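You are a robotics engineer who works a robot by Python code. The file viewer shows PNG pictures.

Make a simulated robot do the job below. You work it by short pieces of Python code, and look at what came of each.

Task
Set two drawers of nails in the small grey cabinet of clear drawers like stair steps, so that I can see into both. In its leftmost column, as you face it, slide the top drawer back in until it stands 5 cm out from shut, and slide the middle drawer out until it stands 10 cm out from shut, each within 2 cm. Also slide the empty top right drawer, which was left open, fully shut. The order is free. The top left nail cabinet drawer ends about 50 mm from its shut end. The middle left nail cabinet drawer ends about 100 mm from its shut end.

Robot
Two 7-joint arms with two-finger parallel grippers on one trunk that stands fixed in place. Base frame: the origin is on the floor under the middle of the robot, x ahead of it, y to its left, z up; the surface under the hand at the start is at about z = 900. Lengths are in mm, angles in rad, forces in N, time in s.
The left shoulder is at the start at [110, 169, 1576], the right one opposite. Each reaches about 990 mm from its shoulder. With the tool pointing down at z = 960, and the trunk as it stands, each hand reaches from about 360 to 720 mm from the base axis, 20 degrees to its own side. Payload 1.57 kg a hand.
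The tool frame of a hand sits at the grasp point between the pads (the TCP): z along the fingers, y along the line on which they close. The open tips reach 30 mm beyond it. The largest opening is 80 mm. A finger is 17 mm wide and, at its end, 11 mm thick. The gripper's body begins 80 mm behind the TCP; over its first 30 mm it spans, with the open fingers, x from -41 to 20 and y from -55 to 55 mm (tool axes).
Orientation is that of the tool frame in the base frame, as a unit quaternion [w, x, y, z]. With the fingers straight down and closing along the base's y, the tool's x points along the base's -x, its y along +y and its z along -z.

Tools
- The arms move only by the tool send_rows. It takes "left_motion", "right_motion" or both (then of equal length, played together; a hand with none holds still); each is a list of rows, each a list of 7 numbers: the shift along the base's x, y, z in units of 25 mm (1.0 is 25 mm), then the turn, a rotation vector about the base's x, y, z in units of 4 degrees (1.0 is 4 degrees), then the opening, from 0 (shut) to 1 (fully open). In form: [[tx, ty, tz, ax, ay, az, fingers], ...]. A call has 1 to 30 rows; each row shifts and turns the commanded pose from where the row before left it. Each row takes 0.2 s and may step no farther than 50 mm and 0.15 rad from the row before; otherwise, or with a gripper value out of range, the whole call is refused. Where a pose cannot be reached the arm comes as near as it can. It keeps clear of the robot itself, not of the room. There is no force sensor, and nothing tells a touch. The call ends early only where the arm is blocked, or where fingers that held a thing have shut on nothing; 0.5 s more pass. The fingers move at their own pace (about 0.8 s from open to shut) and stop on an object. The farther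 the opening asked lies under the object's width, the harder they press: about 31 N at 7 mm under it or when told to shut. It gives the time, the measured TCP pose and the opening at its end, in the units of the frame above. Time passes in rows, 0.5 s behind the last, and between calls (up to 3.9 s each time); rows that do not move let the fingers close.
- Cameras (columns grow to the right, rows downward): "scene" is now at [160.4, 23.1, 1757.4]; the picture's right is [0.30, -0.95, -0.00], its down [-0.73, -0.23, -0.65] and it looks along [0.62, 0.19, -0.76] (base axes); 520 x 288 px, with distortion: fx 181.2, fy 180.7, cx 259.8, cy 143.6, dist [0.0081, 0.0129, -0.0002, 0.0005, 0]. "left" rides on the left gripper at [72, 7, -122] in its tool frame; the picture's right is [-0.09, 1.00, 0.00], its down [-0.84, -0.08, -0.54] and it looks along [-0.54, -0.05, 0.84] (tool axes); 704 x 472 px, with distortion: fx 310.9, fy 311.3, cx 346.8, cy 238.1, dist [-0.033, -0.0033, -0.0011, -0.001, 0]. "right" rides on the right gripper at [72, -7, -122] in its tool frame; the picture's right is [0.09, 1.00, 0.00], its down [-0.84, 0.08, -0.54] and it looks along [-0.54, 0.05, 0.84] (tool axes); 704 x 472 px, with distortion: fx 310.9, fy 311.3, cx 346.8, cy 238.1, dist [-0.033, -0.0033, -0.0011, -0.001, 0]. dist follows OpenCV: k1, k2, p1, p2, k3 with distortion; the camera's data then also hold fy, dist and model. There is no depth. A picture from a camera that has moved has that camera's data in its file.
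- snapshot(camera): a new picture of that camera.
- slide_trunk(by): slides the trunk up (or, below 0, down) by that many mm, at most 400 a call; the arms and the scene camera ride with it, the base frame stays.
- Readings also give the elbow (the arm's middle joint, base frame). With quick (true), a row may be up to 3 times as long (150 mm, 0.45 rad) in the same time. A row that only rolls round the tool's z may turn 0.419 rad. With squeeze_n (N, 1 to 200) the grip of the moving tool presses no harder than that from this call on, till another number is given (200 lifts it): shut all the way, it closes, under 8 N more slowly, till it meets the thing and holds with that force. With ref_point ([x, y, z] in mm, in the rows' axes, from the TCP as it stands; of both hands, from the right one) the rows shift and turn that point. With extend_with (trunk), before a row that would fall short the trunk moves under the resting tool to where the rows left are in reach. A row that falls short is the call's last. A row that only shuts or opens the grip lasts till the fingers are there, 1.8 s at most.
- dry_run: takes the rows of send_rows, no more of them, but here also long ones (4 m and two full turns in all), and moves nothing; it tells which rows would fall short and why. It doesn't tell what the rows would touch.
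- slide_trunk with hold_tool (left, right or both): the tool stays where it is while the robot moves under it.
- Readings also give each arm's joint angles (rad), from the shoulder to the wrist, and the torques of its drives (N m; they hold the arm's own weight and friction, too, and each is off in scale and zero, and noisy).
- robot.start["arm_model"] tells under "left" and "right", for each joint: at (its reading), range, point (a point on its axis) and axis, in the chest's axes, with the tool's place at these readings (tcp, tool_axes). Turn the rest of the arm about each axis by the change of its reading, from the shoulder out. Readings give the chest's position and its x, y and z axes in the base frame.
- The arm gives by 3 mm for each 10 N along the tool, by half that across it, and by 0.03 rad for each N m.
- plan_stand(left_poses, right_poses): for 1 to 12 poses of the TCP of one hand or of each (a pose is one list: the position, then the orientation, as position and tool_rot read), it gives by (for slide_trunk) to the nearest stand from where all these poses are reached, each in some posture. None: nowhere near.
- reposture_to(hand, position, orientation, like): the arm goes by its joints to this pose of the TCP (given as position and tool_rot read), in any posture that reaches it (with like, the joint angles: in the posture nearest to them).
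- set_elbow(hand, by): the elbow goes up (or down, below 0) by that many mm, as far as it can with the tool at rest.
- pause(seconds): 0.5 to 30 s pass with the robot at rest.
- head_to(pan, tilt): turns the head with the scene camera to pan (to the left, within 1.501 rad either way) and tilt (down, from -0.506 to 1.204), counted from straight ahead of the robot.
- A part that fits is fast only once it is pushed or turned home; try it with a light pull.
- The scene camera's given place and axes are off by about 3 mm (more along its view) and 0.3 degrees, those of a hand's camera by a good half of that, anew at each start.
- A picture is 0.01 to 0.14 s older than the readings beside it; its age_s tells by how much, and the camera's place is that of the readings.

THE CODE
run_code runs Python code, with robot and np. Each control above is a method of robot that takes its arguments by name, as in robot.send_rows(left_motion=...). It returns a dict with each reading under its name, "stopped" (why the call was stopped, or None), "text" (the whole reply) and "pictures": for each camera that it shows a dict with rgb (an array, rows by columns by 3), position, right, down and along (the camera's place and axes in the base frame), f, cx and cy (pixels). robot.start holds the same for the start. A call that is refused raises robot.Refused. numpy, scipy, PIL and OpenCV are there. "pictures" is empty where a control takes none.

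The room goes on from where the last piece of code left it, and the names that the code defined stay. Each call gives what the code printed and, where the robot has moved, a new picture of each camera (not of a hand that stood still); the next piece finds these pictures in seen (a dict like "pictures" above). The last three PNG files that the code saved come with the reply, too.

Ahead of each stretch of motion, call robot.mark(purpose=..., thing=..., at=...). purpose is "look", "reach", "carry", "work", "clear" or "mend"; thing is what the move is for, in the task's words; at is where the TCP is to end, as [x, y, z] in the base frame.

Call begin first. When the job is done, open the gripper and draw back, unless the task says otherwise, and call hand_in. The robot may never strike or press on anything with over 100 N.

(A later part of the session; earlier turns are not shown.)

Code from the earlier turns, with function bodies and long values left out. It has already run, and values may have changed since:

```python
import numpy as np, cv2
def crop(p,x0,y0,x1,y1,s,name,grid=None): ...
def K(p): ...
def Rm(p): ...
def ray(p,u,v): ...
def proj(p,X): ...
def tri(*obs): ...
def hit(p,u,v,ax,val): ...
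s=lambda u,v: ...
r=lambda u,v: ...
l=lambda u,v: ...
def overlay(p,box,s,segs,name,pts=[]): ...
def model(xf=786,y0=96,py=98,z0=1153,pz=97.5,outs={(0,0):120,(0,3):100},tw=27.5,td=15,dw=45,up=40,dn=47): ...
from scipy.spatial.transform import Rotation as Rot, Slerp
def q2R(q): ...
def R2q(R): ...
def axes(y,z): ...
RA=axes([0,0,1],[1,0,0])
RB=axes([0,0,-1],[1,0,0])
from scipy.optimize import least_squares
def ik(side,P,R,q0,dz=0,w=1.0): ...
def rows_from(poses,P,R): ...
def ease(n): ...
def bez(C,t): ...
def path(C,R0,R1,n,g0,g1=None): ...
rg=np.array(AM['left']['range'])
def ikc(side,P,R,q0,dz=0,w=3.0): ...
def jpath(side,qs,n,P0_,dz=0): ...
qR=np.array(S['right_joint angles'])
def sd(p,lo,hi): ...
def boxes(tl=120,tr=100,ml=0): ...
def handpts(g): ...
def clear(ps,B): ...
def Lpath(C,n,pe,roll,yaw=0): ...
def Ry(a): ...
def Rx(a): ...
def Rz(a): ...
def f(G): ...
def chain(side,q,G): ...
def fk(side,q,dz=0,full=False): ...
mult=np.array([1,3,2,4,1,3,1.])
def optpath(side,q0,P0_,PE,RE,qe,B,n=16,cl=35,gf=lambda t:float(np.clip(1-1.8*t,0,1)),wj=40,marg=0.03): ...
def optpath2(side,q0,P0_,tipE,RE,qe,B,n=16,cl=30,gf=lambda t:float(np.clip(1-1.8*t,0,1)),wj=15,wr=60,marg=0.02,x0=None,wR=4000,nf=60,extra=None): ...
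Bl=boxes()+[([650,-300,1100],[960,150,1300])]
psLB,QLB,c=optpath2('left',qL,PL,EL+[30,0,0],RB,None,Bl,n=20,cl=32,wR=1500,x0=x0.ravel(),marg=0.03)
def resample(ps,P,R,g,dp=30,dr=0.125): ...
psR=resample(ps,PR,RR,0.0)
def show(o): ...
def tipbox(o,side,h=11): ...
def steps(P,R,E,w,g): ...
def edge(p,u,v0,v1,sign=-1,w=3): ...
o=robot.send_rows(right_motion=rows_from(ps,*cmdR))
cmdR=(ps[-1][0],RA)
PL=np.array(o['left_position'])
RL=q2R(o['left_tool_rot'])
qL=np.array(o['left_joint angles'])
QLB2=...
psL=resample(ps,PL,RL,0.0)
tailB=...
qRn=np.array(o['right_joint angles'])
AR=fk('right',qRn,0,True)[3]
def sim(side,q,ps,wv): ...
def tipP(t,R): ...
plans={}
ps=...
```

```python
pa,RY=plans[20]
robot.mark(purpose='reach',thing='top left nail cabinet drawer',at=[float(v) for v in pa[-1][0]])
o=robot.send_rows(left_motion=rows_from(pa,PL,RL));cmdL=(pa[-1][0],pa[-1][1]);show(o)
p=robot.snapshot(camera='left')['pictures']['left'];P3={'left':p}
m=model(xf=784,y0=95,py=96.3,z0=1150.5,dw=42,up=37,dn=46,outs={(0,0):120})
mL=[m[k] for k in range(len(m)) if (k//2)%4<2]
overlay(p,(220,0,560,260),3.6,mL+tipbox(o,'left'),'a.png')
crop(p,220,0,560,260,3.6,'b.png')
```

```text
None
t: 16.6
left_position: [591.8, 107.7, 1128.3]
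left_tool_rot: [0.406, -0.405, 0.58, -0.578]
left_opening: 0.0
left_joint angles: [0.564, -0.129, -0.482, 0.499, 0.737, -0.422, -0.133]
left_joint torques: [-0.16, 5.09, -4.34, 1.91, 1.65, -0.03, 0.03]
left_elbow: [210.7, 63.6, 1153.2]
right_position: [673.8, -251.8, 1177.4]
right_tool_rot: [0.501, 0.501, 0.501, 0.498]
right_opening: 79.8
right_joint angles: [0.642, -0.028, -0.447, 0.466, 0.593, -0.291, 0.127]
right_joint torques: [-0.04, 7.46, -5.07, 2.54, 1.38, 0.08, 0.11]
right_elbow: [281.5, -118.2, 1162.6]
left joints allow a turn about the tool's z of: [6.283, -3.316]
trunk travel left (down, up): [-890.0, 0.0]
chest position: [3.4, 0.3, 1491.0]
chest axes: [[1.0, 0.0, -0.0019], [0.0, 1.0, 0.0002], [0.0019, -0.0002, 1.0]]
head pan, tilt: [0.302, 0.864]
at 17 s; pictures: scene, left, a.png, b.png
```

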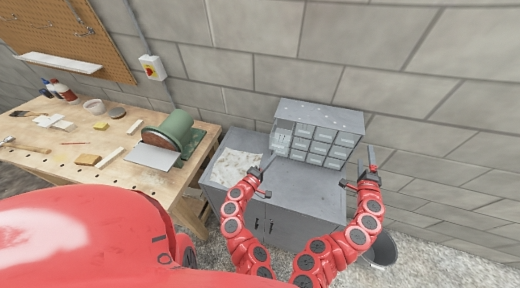

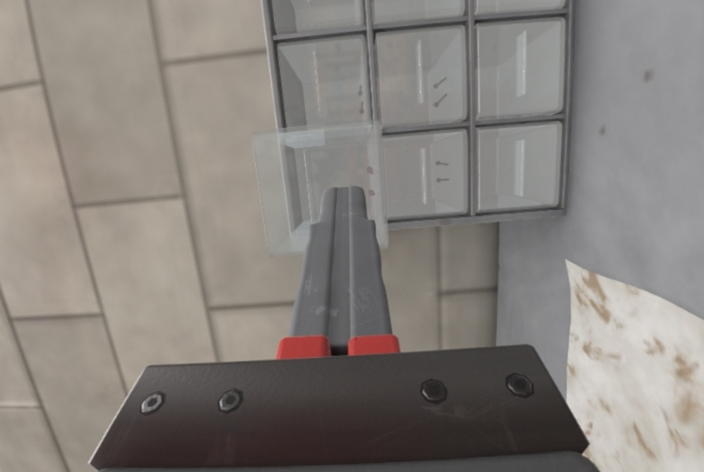

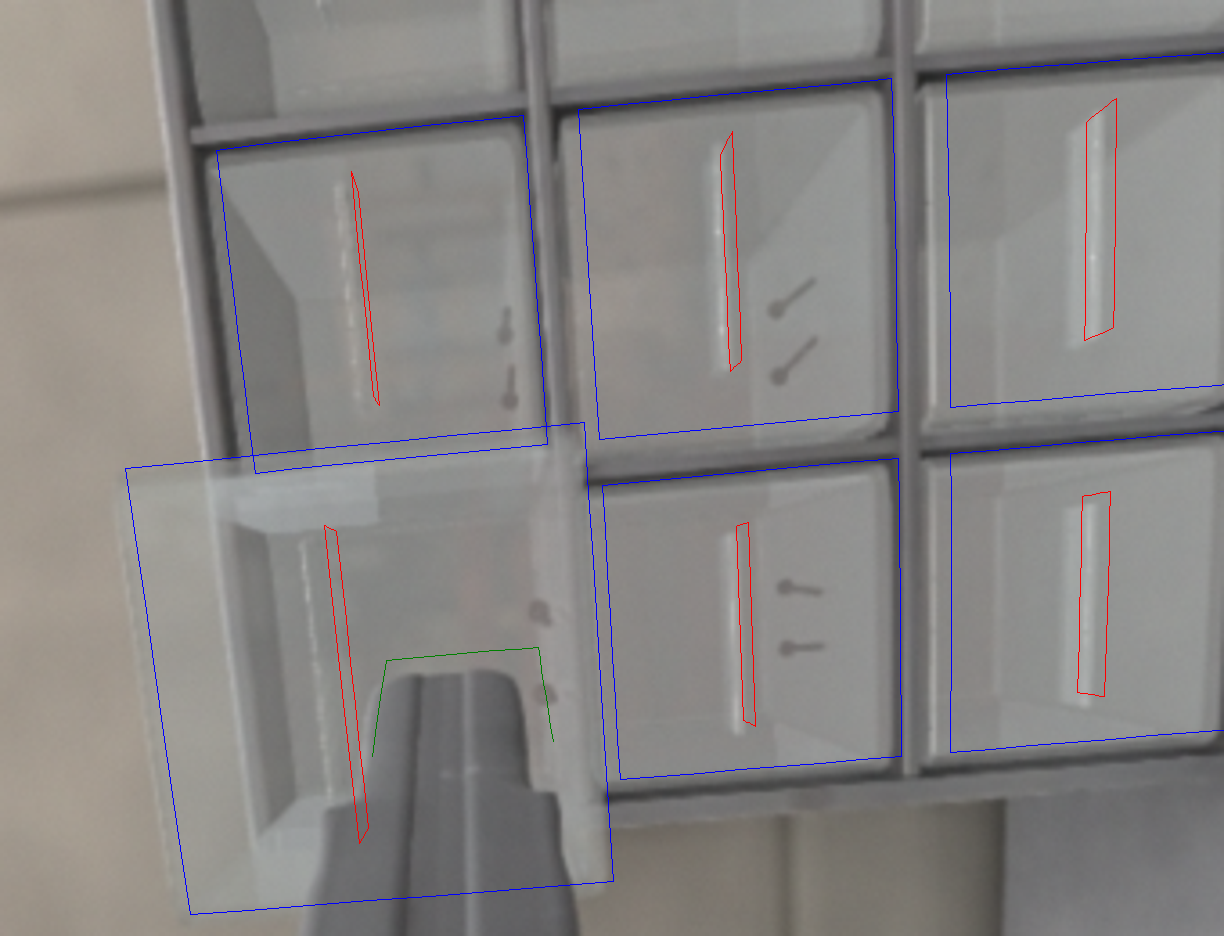

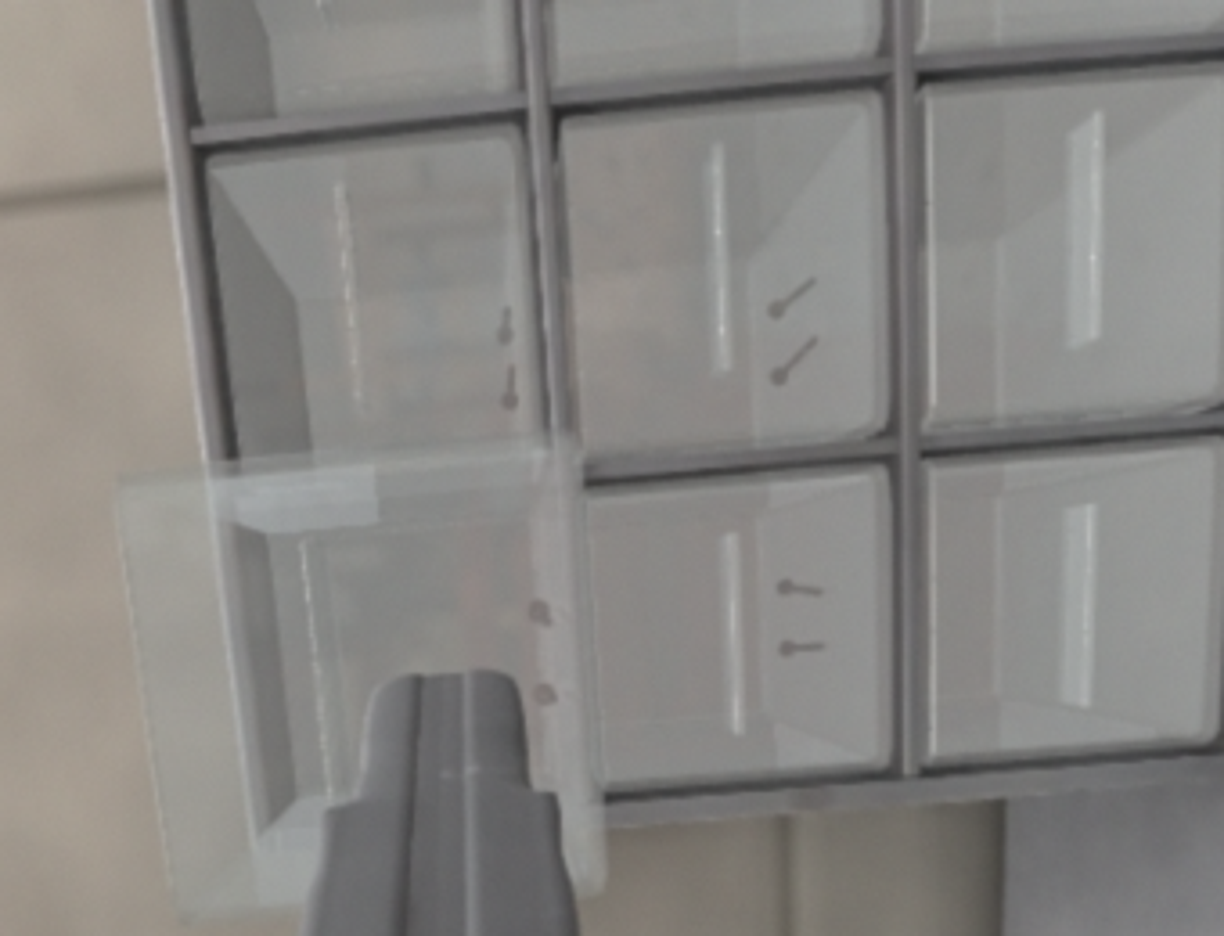

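```python
A1=tipP([664,98,1128],RY);A2=tipP([734,97,1128],RY)
ps=steps(cmdL[0],RY,A1,[12,16,12],0.0)+steps(A1,RY,A2,[9,11,12,12,11,8,5,2],0.0)
robot.mark(purpose='work',thing='top left nail cabinet drawer',at=[float(v) for v in A2])
o=robot.send_rows(left_motion=rows_from(ps,*cmdL));cmdL=(A2,RY);show(o)
p=robot.snapshot(camera='left')['pictures']['left'];P4={'left':p}
m=model(xf=783,y0=95,py=96.3,z0=1151,dw=43,up=37,dn=46,outs={(0,0):50})
mL=[m[k] for k in range(len(m)) if (k//2)%4<2]
def corr(p): q=dict(p);q['cx']=p['cx']-3.3;q['cy']=p['cy']+3;return q
overlay(corr(p),(200,0,560,280),3.4,mL+tipbox(o,'left'),'a.png')
crop(p,200,0,560,280,3.4,'b.png')
```

```text
None
t: 19.1
left_position: [703.4, 105.2, 1129.0]
left_tool_rot: [0.406, -0.405, 0.579, -0.579]
left_opening: 0.0
left_joint angles: [0.675, -0.009, -0.438, 0.363, 0.766, -0.312, -0.133]
left_joint torques: [0.33, 8.05, -6.82, 2.61, 1.35, -0.18, 0.07]
left_elbow: [293.1, 105.3, 1150.1]
right_position: [673.9, -251.6, 1177.4]
right_tool_rot: [0.501, 0.501, 0.501, 0.498]
right_opening: 79.8
right_joint angles: [0.642, -0.03, -0.447, 0.466, 0.593, -0.291, 0.127]
right_joint torques: [0.12, 7.97, -4.59, 2.78, 1.45, 0.07, 0.07]
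right_elbow: [281.5, -118.2, 1162.6]
left joints allow a turn about the tool's z of: [3.316, -3.316]
trunk travel left (down, up): [-890.0, 0.0]
chest position: [4.3, -0.4, 1491.7]
chest axes: [[1.0, 0.0, -0.0023], [0.0, 1.0, 0.0001], [0.0023, -0.0001, 1.0]]
head pan, tilt: [0.302, 0.864]
at 19 s; pictures: scene, left, a.png, b.png
```

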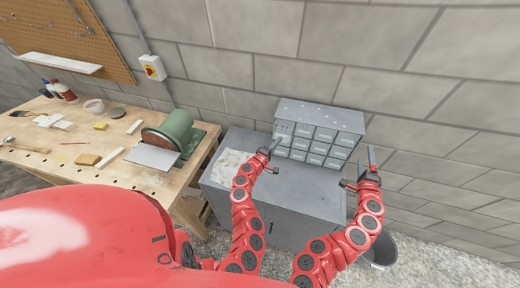

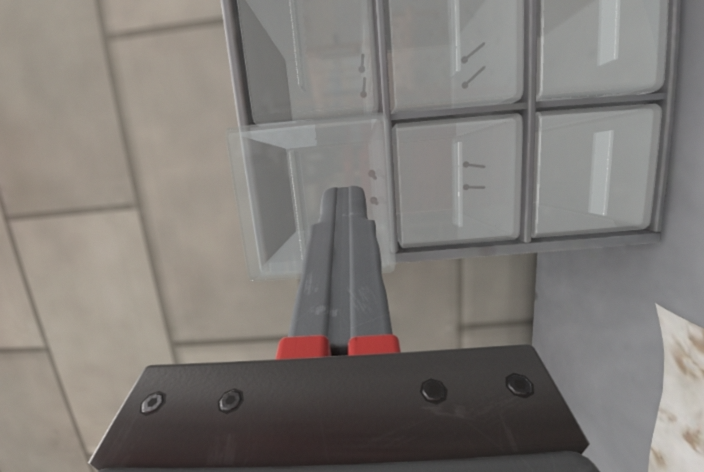

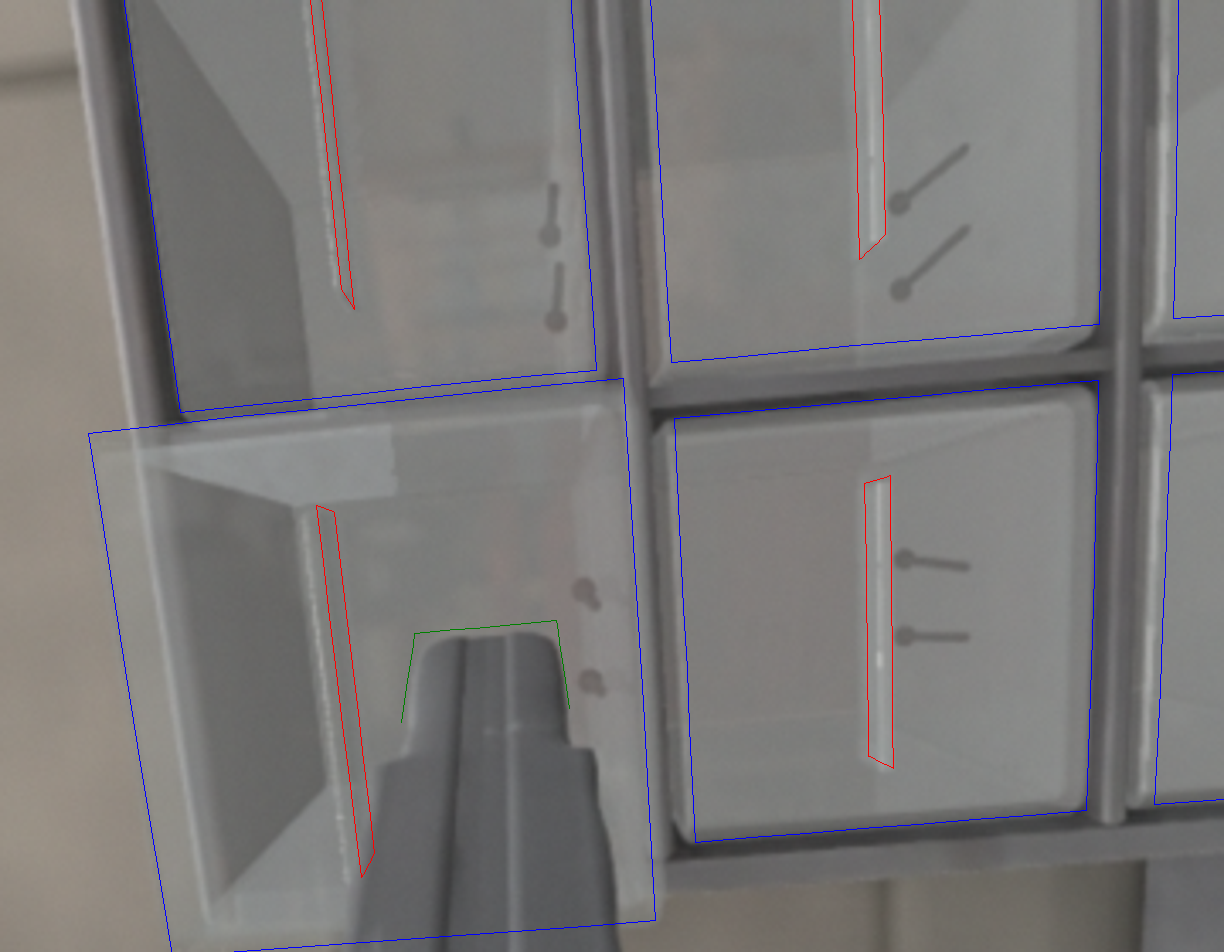

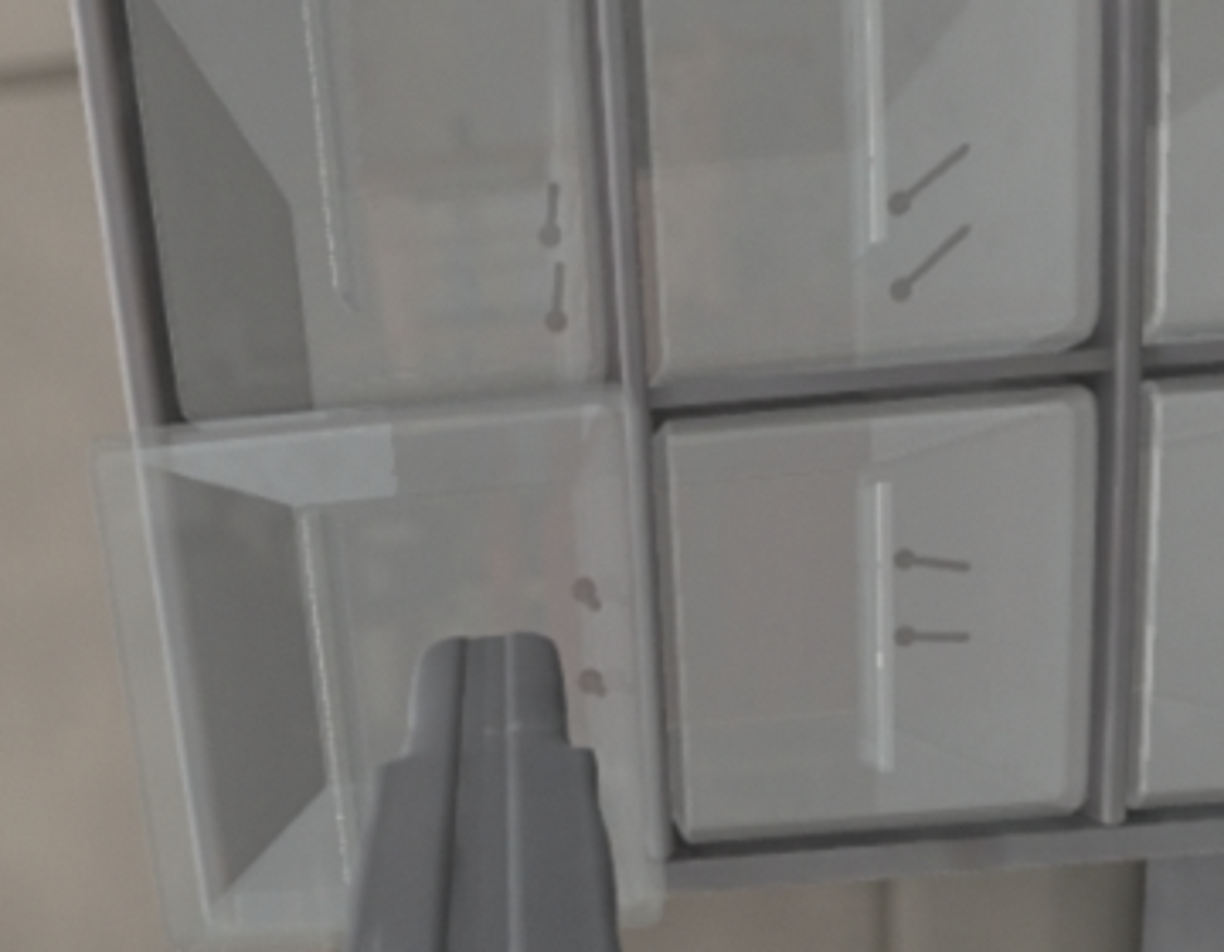

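```python
qLn=np.array(o['left_joint angles']);cand={}
for yaw in (0,8,12):
    RG=Rot.from_euler('z',-yaw,degrees=True)*RB
    pre=tipP([757,96,1053],RG);gr=tipP([782,96,1053],RG)
    pc=path([cmdL[0],[680,106,1122],[682,103,1050],pre],RY,RG,8,0.3)
    pc=[(p,r_,0.0 if i<2 else 0.3) for i,(p,r_,g) in enumerate(pc)]
    pd=steps(pre,RG,gr,[1]*3,0.3)+steps(gr,RG,gr-[100,0,0],[1]*7,0.)+path([gr-[100,0,0],gr-[130,0,0],gr+[-140,30,0]],RG,RY,4,0.3)
    print(yaw,robot.dry_run(left_motion=rows_from(pc+pd,*cmdL))['text'],clear(pc,[([733,50,1104],[790,140,1190]),([718,66,1149],[733,124,1154])]))
    qs=sim('left',qLn,pc+pd,np.ones(7))
    for (p,_,_),q in list(zip(pc+pd,qs))[4::2]+[(pd[-1],qs[-1])]:
        AL=fk('left',q,0,True)[3];print('  ',p,q,np.linalg.norm(AL[:,None]-AR[None],axis=2).min().round())
    cand[yaw]=(RG,pc)
```

```text
0 every row is in reach [ 1.79  8.03 12.1  12.04 11.45 20.73 26.25 27.  ]
   [ 695.12  101.92 1070.95] [ 0.75 -0.04 -0.45  0.29  1.16 -0.21 -0.68] 158.0
   [ 716.56   97.68 1053.75] [ 1.03 -0.05 -0.49  0.18  1.41 -0.19 -1.2 ] 166.0
   [ 735.33   96.   1053.  ] [ 1.3  -0.06 -0.51  0.09  1.5  -0.19 -1.5 ] 185.0
   [ 752.   96. 1053.] [ 1.67 -0.1  -0.48  0.    1.39 -0.2  -1.71] 210.0
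   [ 723.43   96.   1053.  ] [ 1.25 -0.09 -0.51  0.14  1.31 -0.21 -1.33] 164.0
   [ 694.86   96.   1053.  ] [ 1.07 -0.11 -0.52  0.22  1.21 -0.23 -1.13] 136.0
   [ 666.29   96.   1053.  ] [ 0.97 -0.14 -0.52  0.27  1.13 -0.25 -1.01] 118.0
   [ 640.64   97.24 1053.  ] [ 0.88 -0.15 -0.51  0.32  1.02 -0.28 -0.8 ] 109.0
   [ 616.89  115.05 1053.  ] [ 0.9  -0.13 -0.43  0.37  0.88 -0.39 -0.47] 136.0
   [ 612.  126. 1053.] [ 0.94 -0.11 -0.4   0.38  0.88 -0.42 -0.39] 148.0
8 every row is in reach [ 1.8   8.03 12.03 11.83 11.18 20.73 26.25 27.  ]
   [ 695.2   103.09 1070.95] [ 0.75 -0.03 -0.42  0.29  1.07 -0.24 -0.53] 173.0
   [ 716.79  100.89 1053.75] [ 0.89 -0.01 -0.44  0.21  1.29 -0.21 -0.85] 187.0
   [ 735.63  100.18 1053.  ] [ 1.    0.01 -0.46  0.15  1.45 -0.19 -1.08] 207.0
   [ 752.29  100.18 1053.  ] [ 1.02  0.07 -0.45  0.09  1.78 -0.18 -1.35] 239.0
   [ 723.72  100.18 1053.  ] [ 0.83  0.01 -0.42  0.2   1.46 -0.19 -0.94] 195.0
   [ 695.15  100.18 1053.  ] [ 0.73 -0.02 -0.41  0.26  1.33 -0.2  -0.76] 173.0
   [ 666.58  100.18 1053.  ] [ 0.67 -0.05 -0.4   0.31  1.25 -0.22 -0.66] 160.0
   [ 640.93  101.41 1053.  ] [ 0.63 -0.08 -0.38  0.35  1.18 -0.25 -0.53] 155.0
   [ 617.18  119.23 1053.  ] [ 0.67 -0.08 -0.31  0.38  1.14 -0.33 -0.33] 175.0
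   [ 612.29  130.18 1053.  ] [ 0.71 -0.07 -0.28  0.38  1.15 -0.35 -0.29] 183.0
12 every row is in reach [ 1.81  8.04 12.01 11.75 11.08 20.73 26.25 27.  ]
   [ 695.3   103.67 1070.95] [ 0.76 -0.02 -0.41  0.29  1.04 -0.26 -0.47] 180.0
   [ 717.07  102.47 1053.75] [ 0.87  0.01 -0.42  0.22  1.23 -0.22 -0.73] 199.0
   [ 735.99  102.24 1053.  ] [ 0.94  0.04 -0.43  0.16  1.37 -0.2  -0.9 ] 219.0
   [ 752.66  102.24 1053.  ] [ 0.95  0.08 -0.43  0.11  1.63 -0.19 -1.12] 247.0
   [ 724.08  102.24 1053.  ] [ 0.82  0.03 -0.4   0.21  1.35 -0.21 -0.79] 207.0
   [ 695.51  102.24 1053.  ] [ 0.75 -0.01 -0.39  0.27  1.23 -0.23 -0.64] 185.0
   [ 666.94  102.24 1053.  ] [ 0.7  -0.05 -0.38  0.31  1.17 -0.25 -0.55] 169.0
   [ 641.29  103.48 1053.  ] [ 0.68 -0.07 -0.37  0.35  1.12 -0.28 -0.47] 162.0
   [ 617.54  121.29 1053.  ] [ 0.72 -0.08 -0.32  0.38  1.1  -0.34 -0.33] 172.0
   [ 612.66  132.24 1053.  ] [ 0.75 -0.07 -0.3   0.38  1.11 -0.36 -0.3 ] 179.0
at 19 s; pictures: scene
```

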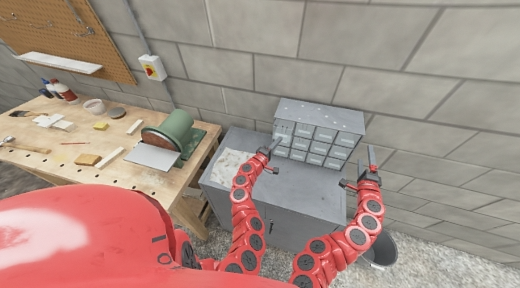

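```python
RG=Rot.from_euler('z',-10,degrees=True)*RB
pre=tipP([760,97,1053],RG)
pc=path([cmdL[0],[676,106,1122],[678,103,1046],pre],RY,RG,8,0.3)
pc=[(p,r_,0.0 if i<3 else 0.3) for i,(p,r_,g) in enumerate(pc)]
robot.mark(purpose='reach',thing='middle left nail cabinet drawer',at=[float(v) for v in tipP([782,97,1053],RG)])
o=robot.send_rows(left_motion=rows_from(pc,*cmdL));cmdL=(pre,RG);show(o)
p=robot.snapshot(camera='left')['pictures']['left'];P5={'left':p}
mL=[m[k] for k in range(len(m)) if (k//2)%4<1]
overlay(corr(p),(160,0,520,280),3.4,mL+tipbox(o,'left'),'a.png')
crop(p,160,0,520,280,3.4,'b.png')
```

```text
None
t: 21.9
left_position: [728.0, 101.3, 1053.2]
left_tool_rot: [0.455, -0.457, 0.542, -0.539]
left_opening: 23.9
left_joint angles: [0.88, 0.014, -0.431, 0.197, 1.344, -0.199, -0.867]
left_joint torques: [-0.09, 5.82, -8.59, 1.79, 0.56, -0.7, 0.04]
left_elbow: [303.4, 110.8, 1130.6]
right_position: [673.8, -251.7, 1177.4]
right_tool_rot: [0.501, 0.501, 0.501, 0.498]
right_opening: 79.8
right_joint angles: [0.642, -0.03, -0.447, 0.466, 0.593, -0.291, 0.127]
right_joint torques: [0.26, 8.28, -4.68, 2.67, 1.37, 0.02, 0.1]
right_elbow: [281.5, -118.2, 1162.6]
left joints allow a turn about the tool's z of: [2.094, -3.84]
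trunk travel left (down, up): [-890.0, 0.0]
chest position: [4.2, -0.4, 1491.7]
chest axes: [[1.0, 0.0, -0.0022], [0.0, 1.0, 0.0001], [0.0022, -0.0001, 1.0]]
head pan, tilt: [0.302, 0.864]
at 22 s; pictures: scene, left, a.png, b.png
```

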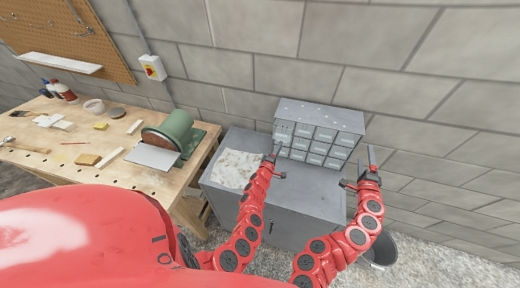

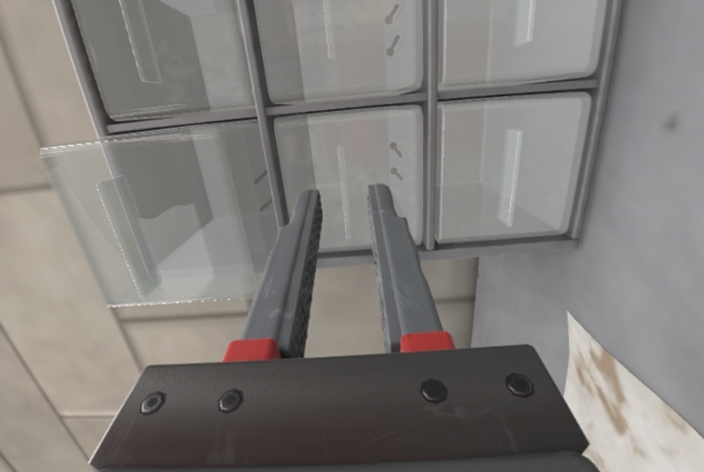

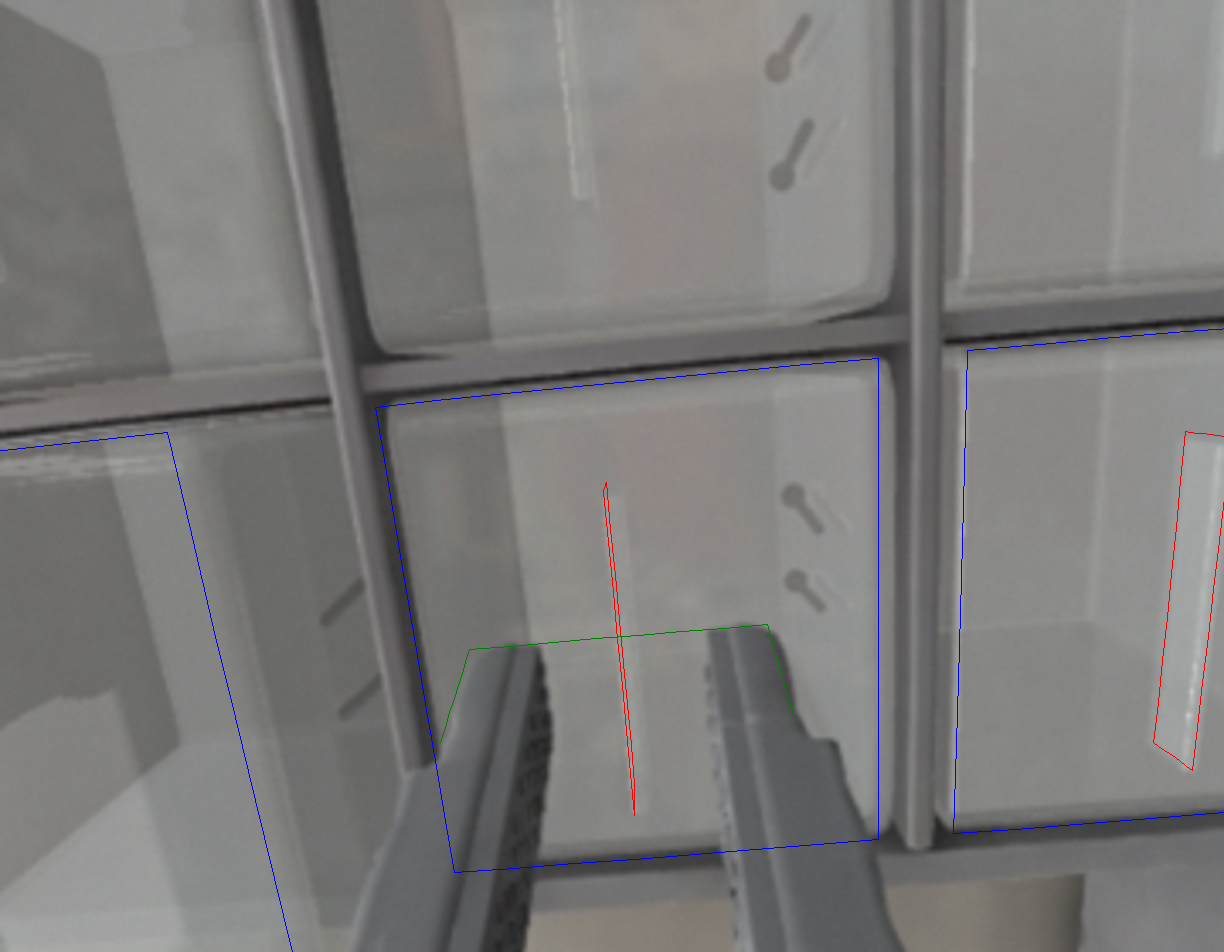

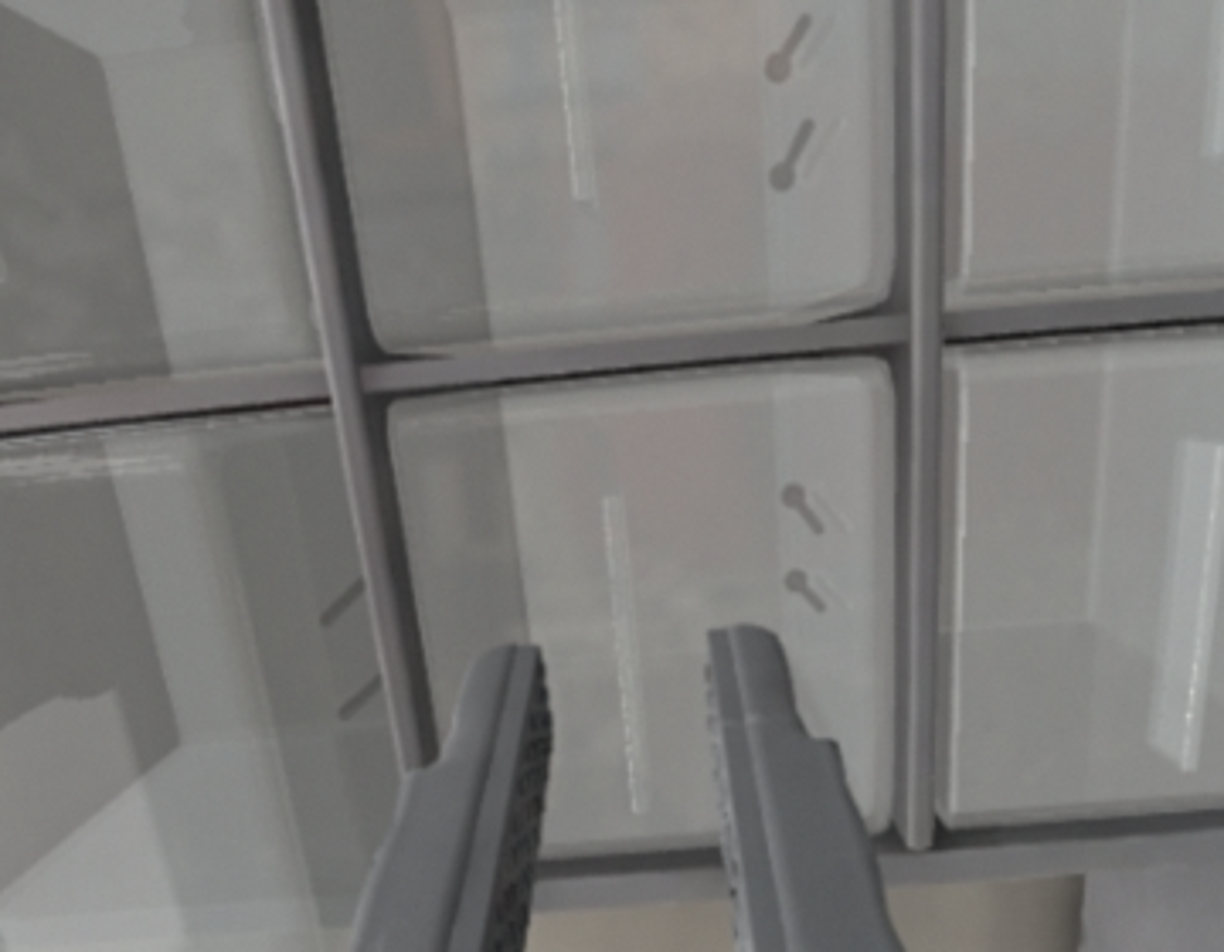

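```python
gr=pre+[22.5,0,0]
ps=steps(pre,RG,gr,[9,8,4,1.5],0.3)+[(gr,RG,0.0)]
o=robot.send_rows(left_motion=rows_from(ps,*cmdL));cmdL=(gr,RG);show(o)
p=robot.snapshot(camera='left')['pictures']['left'];P6={'left':p};o_gr=o
overlay(corr(p),(240,80,460,280),5,mL+tipbox(o,'left'),'a.png')
crop(p,240,80,460,280,5,'b.png')
```

```text
None
t: 24.0
left_position: [750.4, 102.8, 1054.4]
left_tool_rot: [0.456, -0.456, 0.541, -0.54]
left_opening: 2.9
left_joint angles: [0.986, 0.056, -0.447, 0.119, 1.583, -0.183, -1.134]
left_joint torques: [0.59, 4.99, -8.33, 3.42, 0.48, 0.23, -0.07]
left_elbow: [323.7, 134.8, 1139.5]
right_position: [673.8, -251.8, 1177.4]
right_tool_rot: [0.501, 0.501, 0.501, 0.498]
right_opening: 79.8
right_joint angles: [0.642, -0.03, -0.447, 0.466, 0.593, -0.291, 0.127]
right_joint torques: [-0.16, 8.15, -4.89, 2.44, 1.35, 0.1, 0.11]
right_elbow: [281.5, -118.2, 1162.6]
left joints allow a turn about the tool's z of: [1.92, -4.887]
trunk travel left (down, up): [-890.0, 0.0]
chest position: [4.4, -0.4, 1491.7]
chest axes: [[1.0, 0.0, -0.0023], [0.0, 1.0, 0.0002], [0.0023, -0.0002, 1.0]]
head pan, tilt: [0.302, 0.864]
at 24 s; pictures: scene, left, a.png, b.png
```

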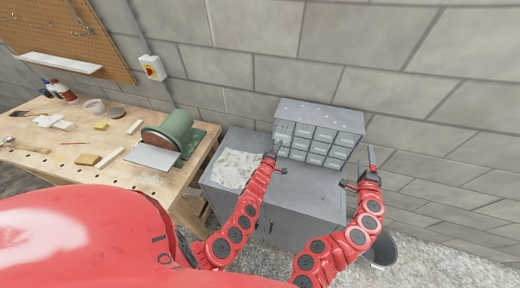

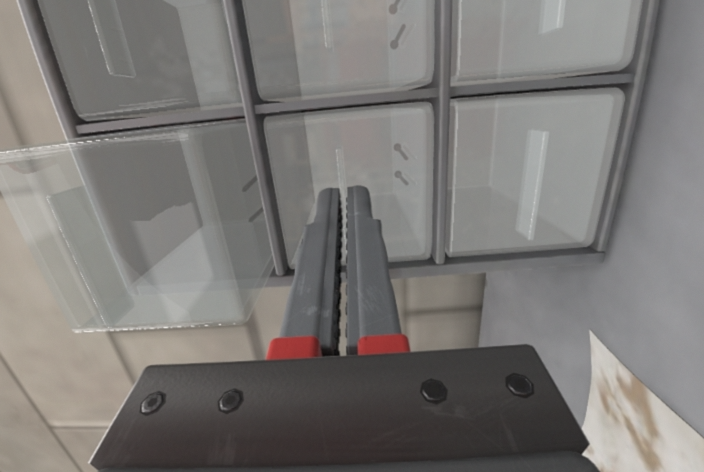

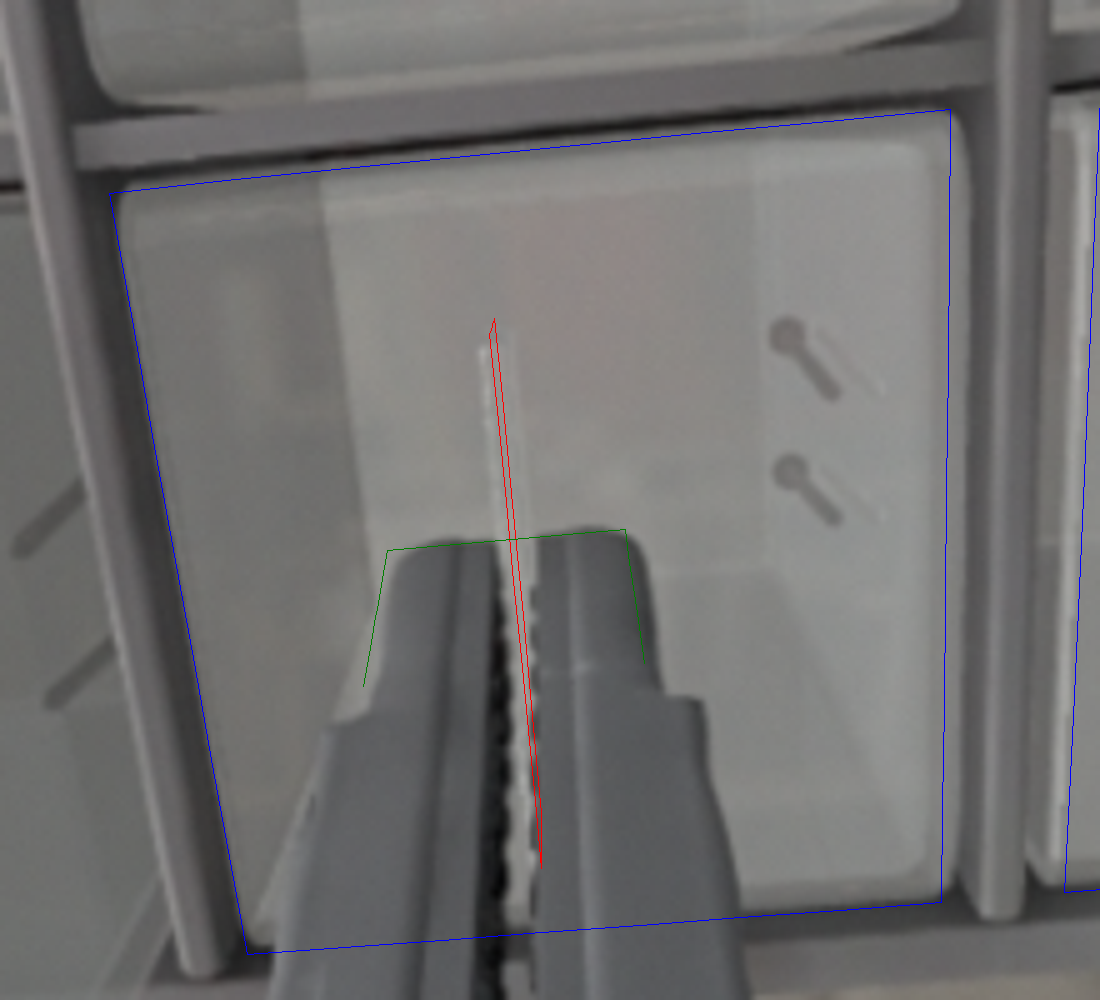

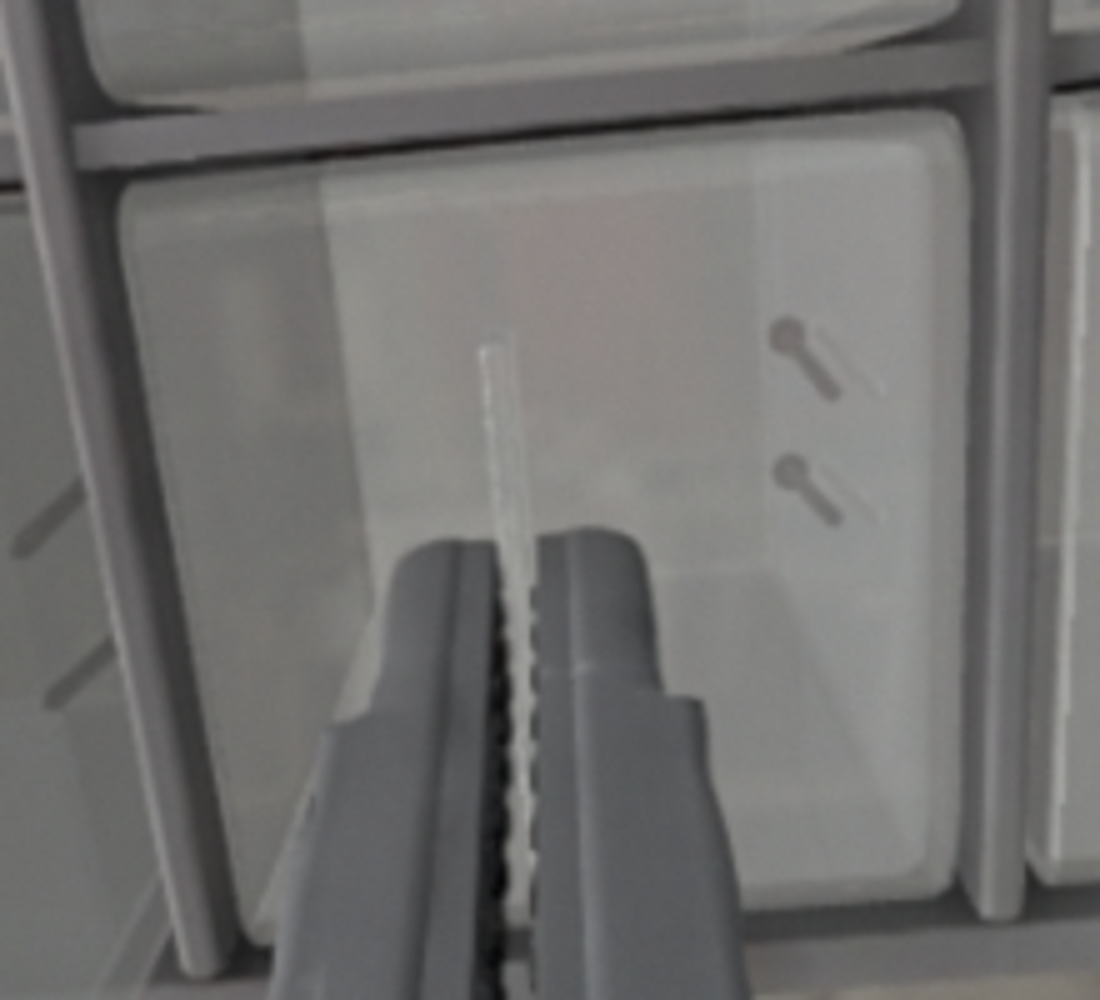

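```python
E=gr-[99.5,0,0]
ps=steps(gr,RG,E,[3,7,10,12,13,13,13,12,9,5,2.5],0.0)
robot.mark(purpose='work',thing='middle left nail cabinet drawer',at=[float(v) for v in E])
o=robot.send_rows(left_motion=rows_from(ps,*cmdL));cmdL=(E,RG);show(o)
p=robot.snapshot(camera='left')['pictures']['left'];P7={'left':p}
m=model(xf=783,y0=95.5,py=96.3,z0=1151,dw=43,up=37,dn=46,outs={(0,0):50,(1,0):100})
mL=[m[k] for k in range(len(m)) if (k//2)%4<2]
overlay(corr(p),(120,0,560,300),2.8,mL+tipbox(o,'left'),'a.png')
crop(p,240,80,460,280,5,'b.png')
```

```text
None
t: 26.4
left_position: [652.3, 101.9, 1053.6]
left_tool_rot: [0.453, -0.455, 0.543, -0.541]
left_opening: 2.7
left_joint angles: [0.717, -0.082, -0.415, 0.339, 1.089, -0.267, -0.553]
left_joint torques: [0.26, 11.5, -10.45, 7.43, 2.03, -1.82, -0.15]
left_elbow: [239.8, 65.1, 1121.4]
right_position: [675.2, -252.1, 1177.0]
right_tool_rot: [0.501, 0.501, 0.501, 0.498]
right_opening: 79.8
right_joint angles: [0.642, -0.03, -0.447, 0.466, 0.593, -0.291, 0.127]
right_joint torques: [-0.48, 8.19, -4.84, 2.79, 1.29, 0.06, 0.15]
right_elbow: [281.5, -118.2, 1162.6]
left joints allow a turn about the tool's z of: [2.443, -4.014]
trunk travel left (down, up): [-890.0, 0.0]
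chest position: [4.5, -1.1, 1491.0]
chest axes: [[1.0, 0.0, -0.0027], [0.0, 1.0, 0.0001], [0.0027, -0.0001, 1.0]]
head pan, tilt: [0.302, 0.864]
at 26 s; pictures: scene, left, a.png, b.png
```

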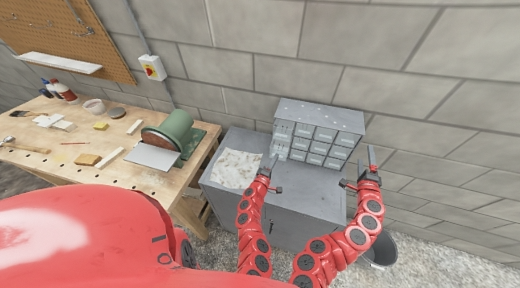

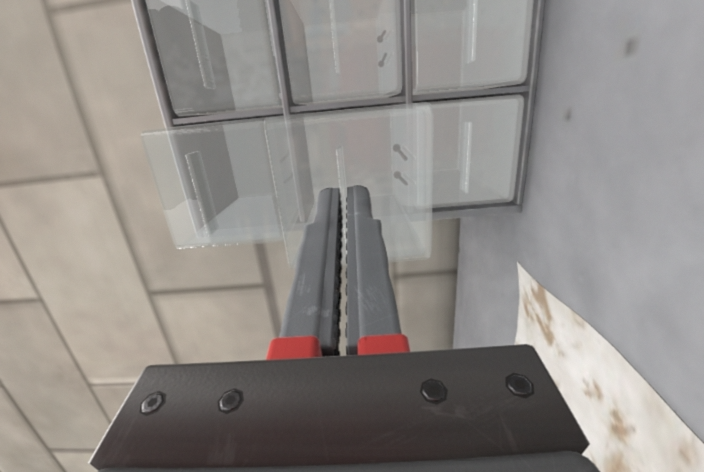

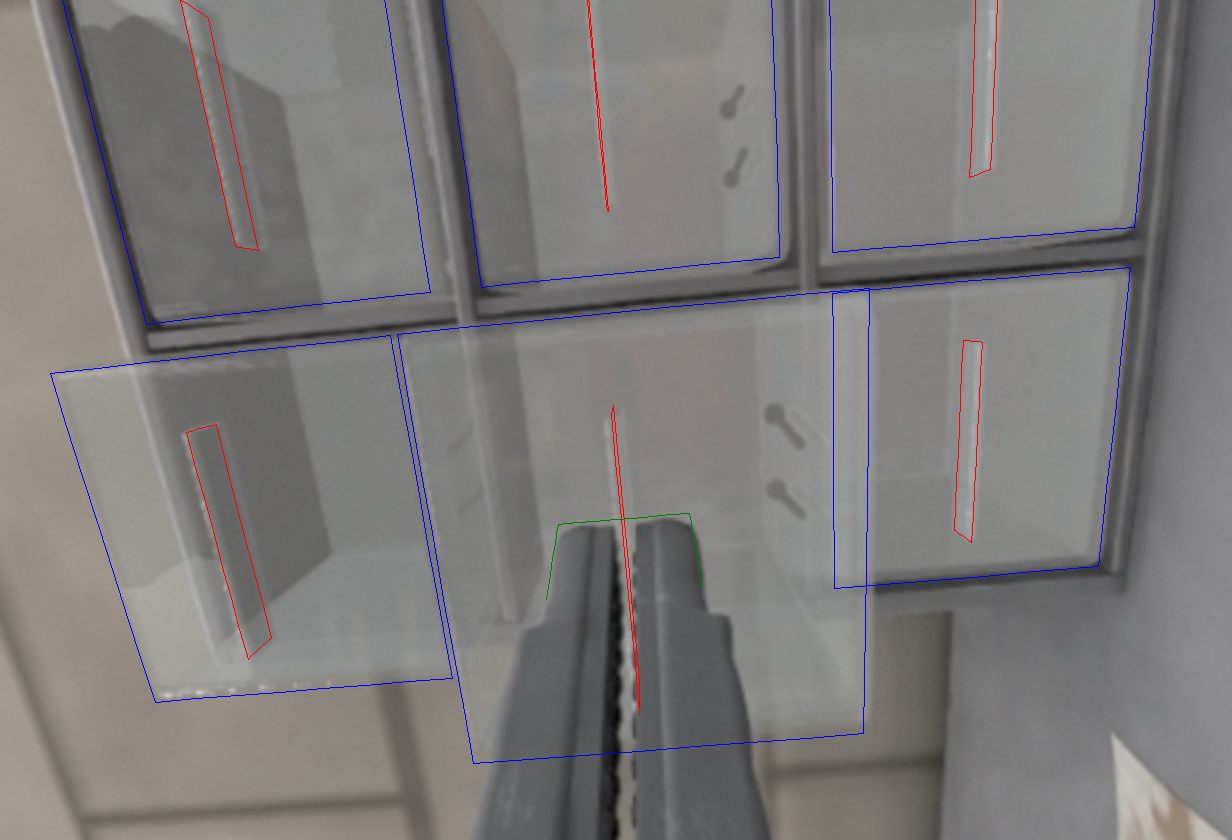

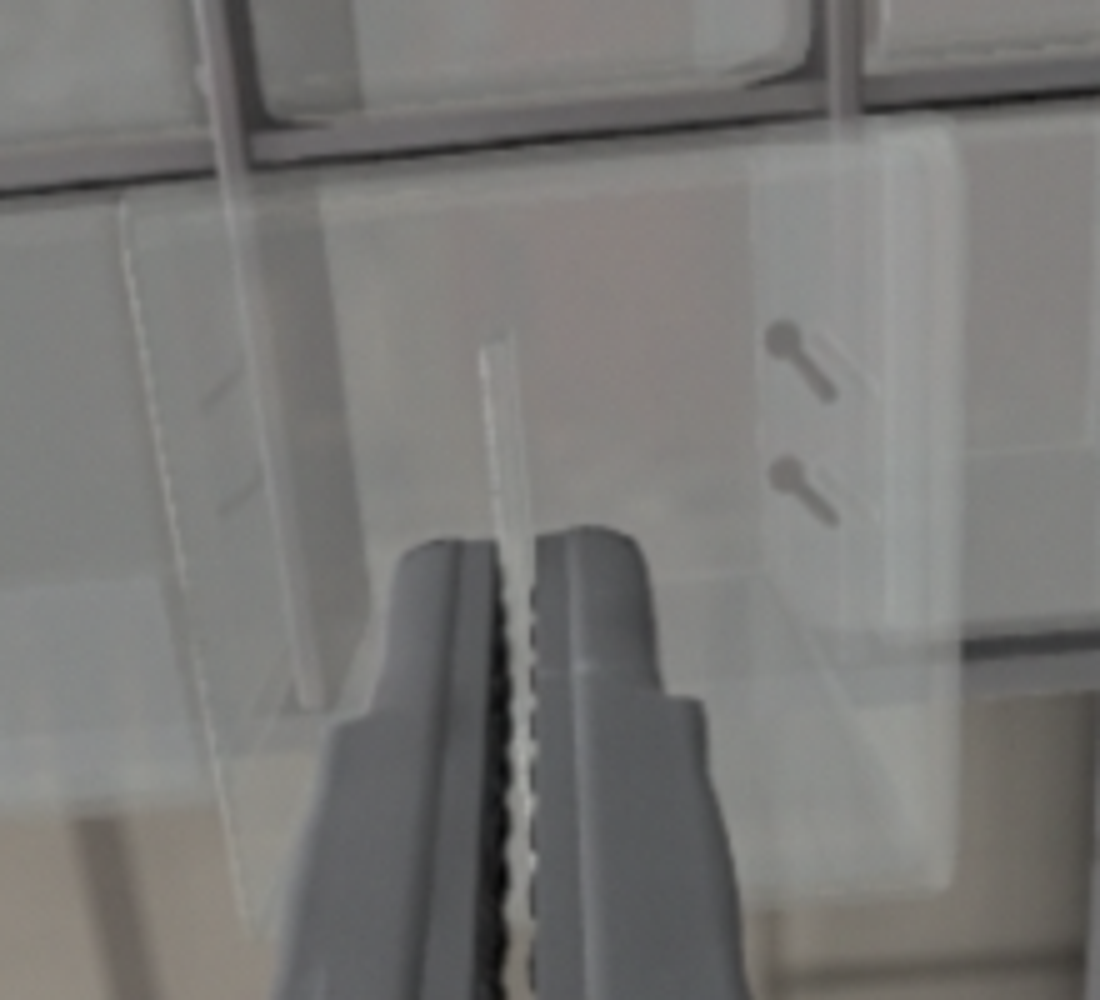

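```python
F=np.array([585,160,1058.])
ps=[(E,RG,0.4)]+path([E,E-[50,-4,0],F],RG,RY,6,1.0)
rows=rows_from(ps,*cmdL);d=robot.dry_run(left_motion=rows)['text'];print(d)
qs=sim('left',np.array(o['left_joint angles']),ps,np.ones(7))
dm=min(np.linalg.norm(fk('left',q,0,True)[3][:,None]-AR[None],axis=2).min() for q in qs);print(dm)
if d.startswith('every row') and dm>125:
    robot.mark(purpose='clear',thing='middle left nail cabinet drawer',at=[float(v) for v in F])
    o=robot.send_rows(left_motion=rows);cmdL=(F,RY);show(o)
    P8={c:robot.snapshot(camera=c)['pictures'][c] for c in('left','right','scene')}
    overlay(corr(P8['left']),(140,0,560,240),3,mL,'a.png')
    crop(P8['scene'],240,80,400,200,7,'b.png')
    crop(P8['right'],0,0,420,170,3,'c.png')
    p=P8['right']
    for u in (20,50,80,130,170,210,265,300,340):
        vc=int(round(proj(p,hit(p,u,100+u*0.098,0,783))[0][1]));v=edge(p,u,vc-5,vc+4);print(u,hit(p,u,v,0,783))
```

```text
every row is in reach
148.66827566812697
None
t: 28.8
left_position: [582.4, 158.2, 1059.2]
left_tool_rot: [0.406, -0.407, 0.58, -0.577]
left_opening: 79.7
left_joint angles: [0.86, -0.103, -0.288, 0.419, 1.079, -0.424, -0.232]
left_joint torques: [0.62, 3.96, -4.5, 3.31, 1.77, -0.19, -0.04]
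left_elbow: [203.6, 113.9, 1102.0]
right_position: [673.0, -250.9, 1176.2]
right_tool_rot: [0.501, 0.501, 0.501, 0.498]
right_opening: 79.8
right_joint angles: [0.642, -0.028, -0.447, 0.466, 0.593, -0.291, 0.127]
right_joint torques: [-0.19, 8.02, -4.88, 2.74, 1.29, 0.06, 0.12]
right_elbow: [281.5, -118.2, 1162.6]
left joints allow a turn about the tool's z of: [2.793, -3.665]
trunk travel left (down, up): [-890.0, 0.0]
chest position: [3.2, -0.0, 1491.5]
chest axes: [[1.0, 0.0, -0.0019], [0.0, 1.0, -0.0001], [0.0019, 0.0001, 1.0]]
head pan, tilt: [0.302, 0.864]
20 [ 783.  -234.1  938.4]
50 [ 783.  -237.8  959.7]
80 [ 783.  -237.   982.4]
130 [ 783.  -237.2 1018.8]
170 [ 783.  -237.2 1047.6]
210 [ 783.  -237.2 1076.3]
265 [ 783.  -237.2 1115.7]
300 [ 783.  -237.3 1140.9]
340 [ 783.  -237.3 1170. ]
at 29 s; pictures: scene, left, a.png, b.png, c.png
```

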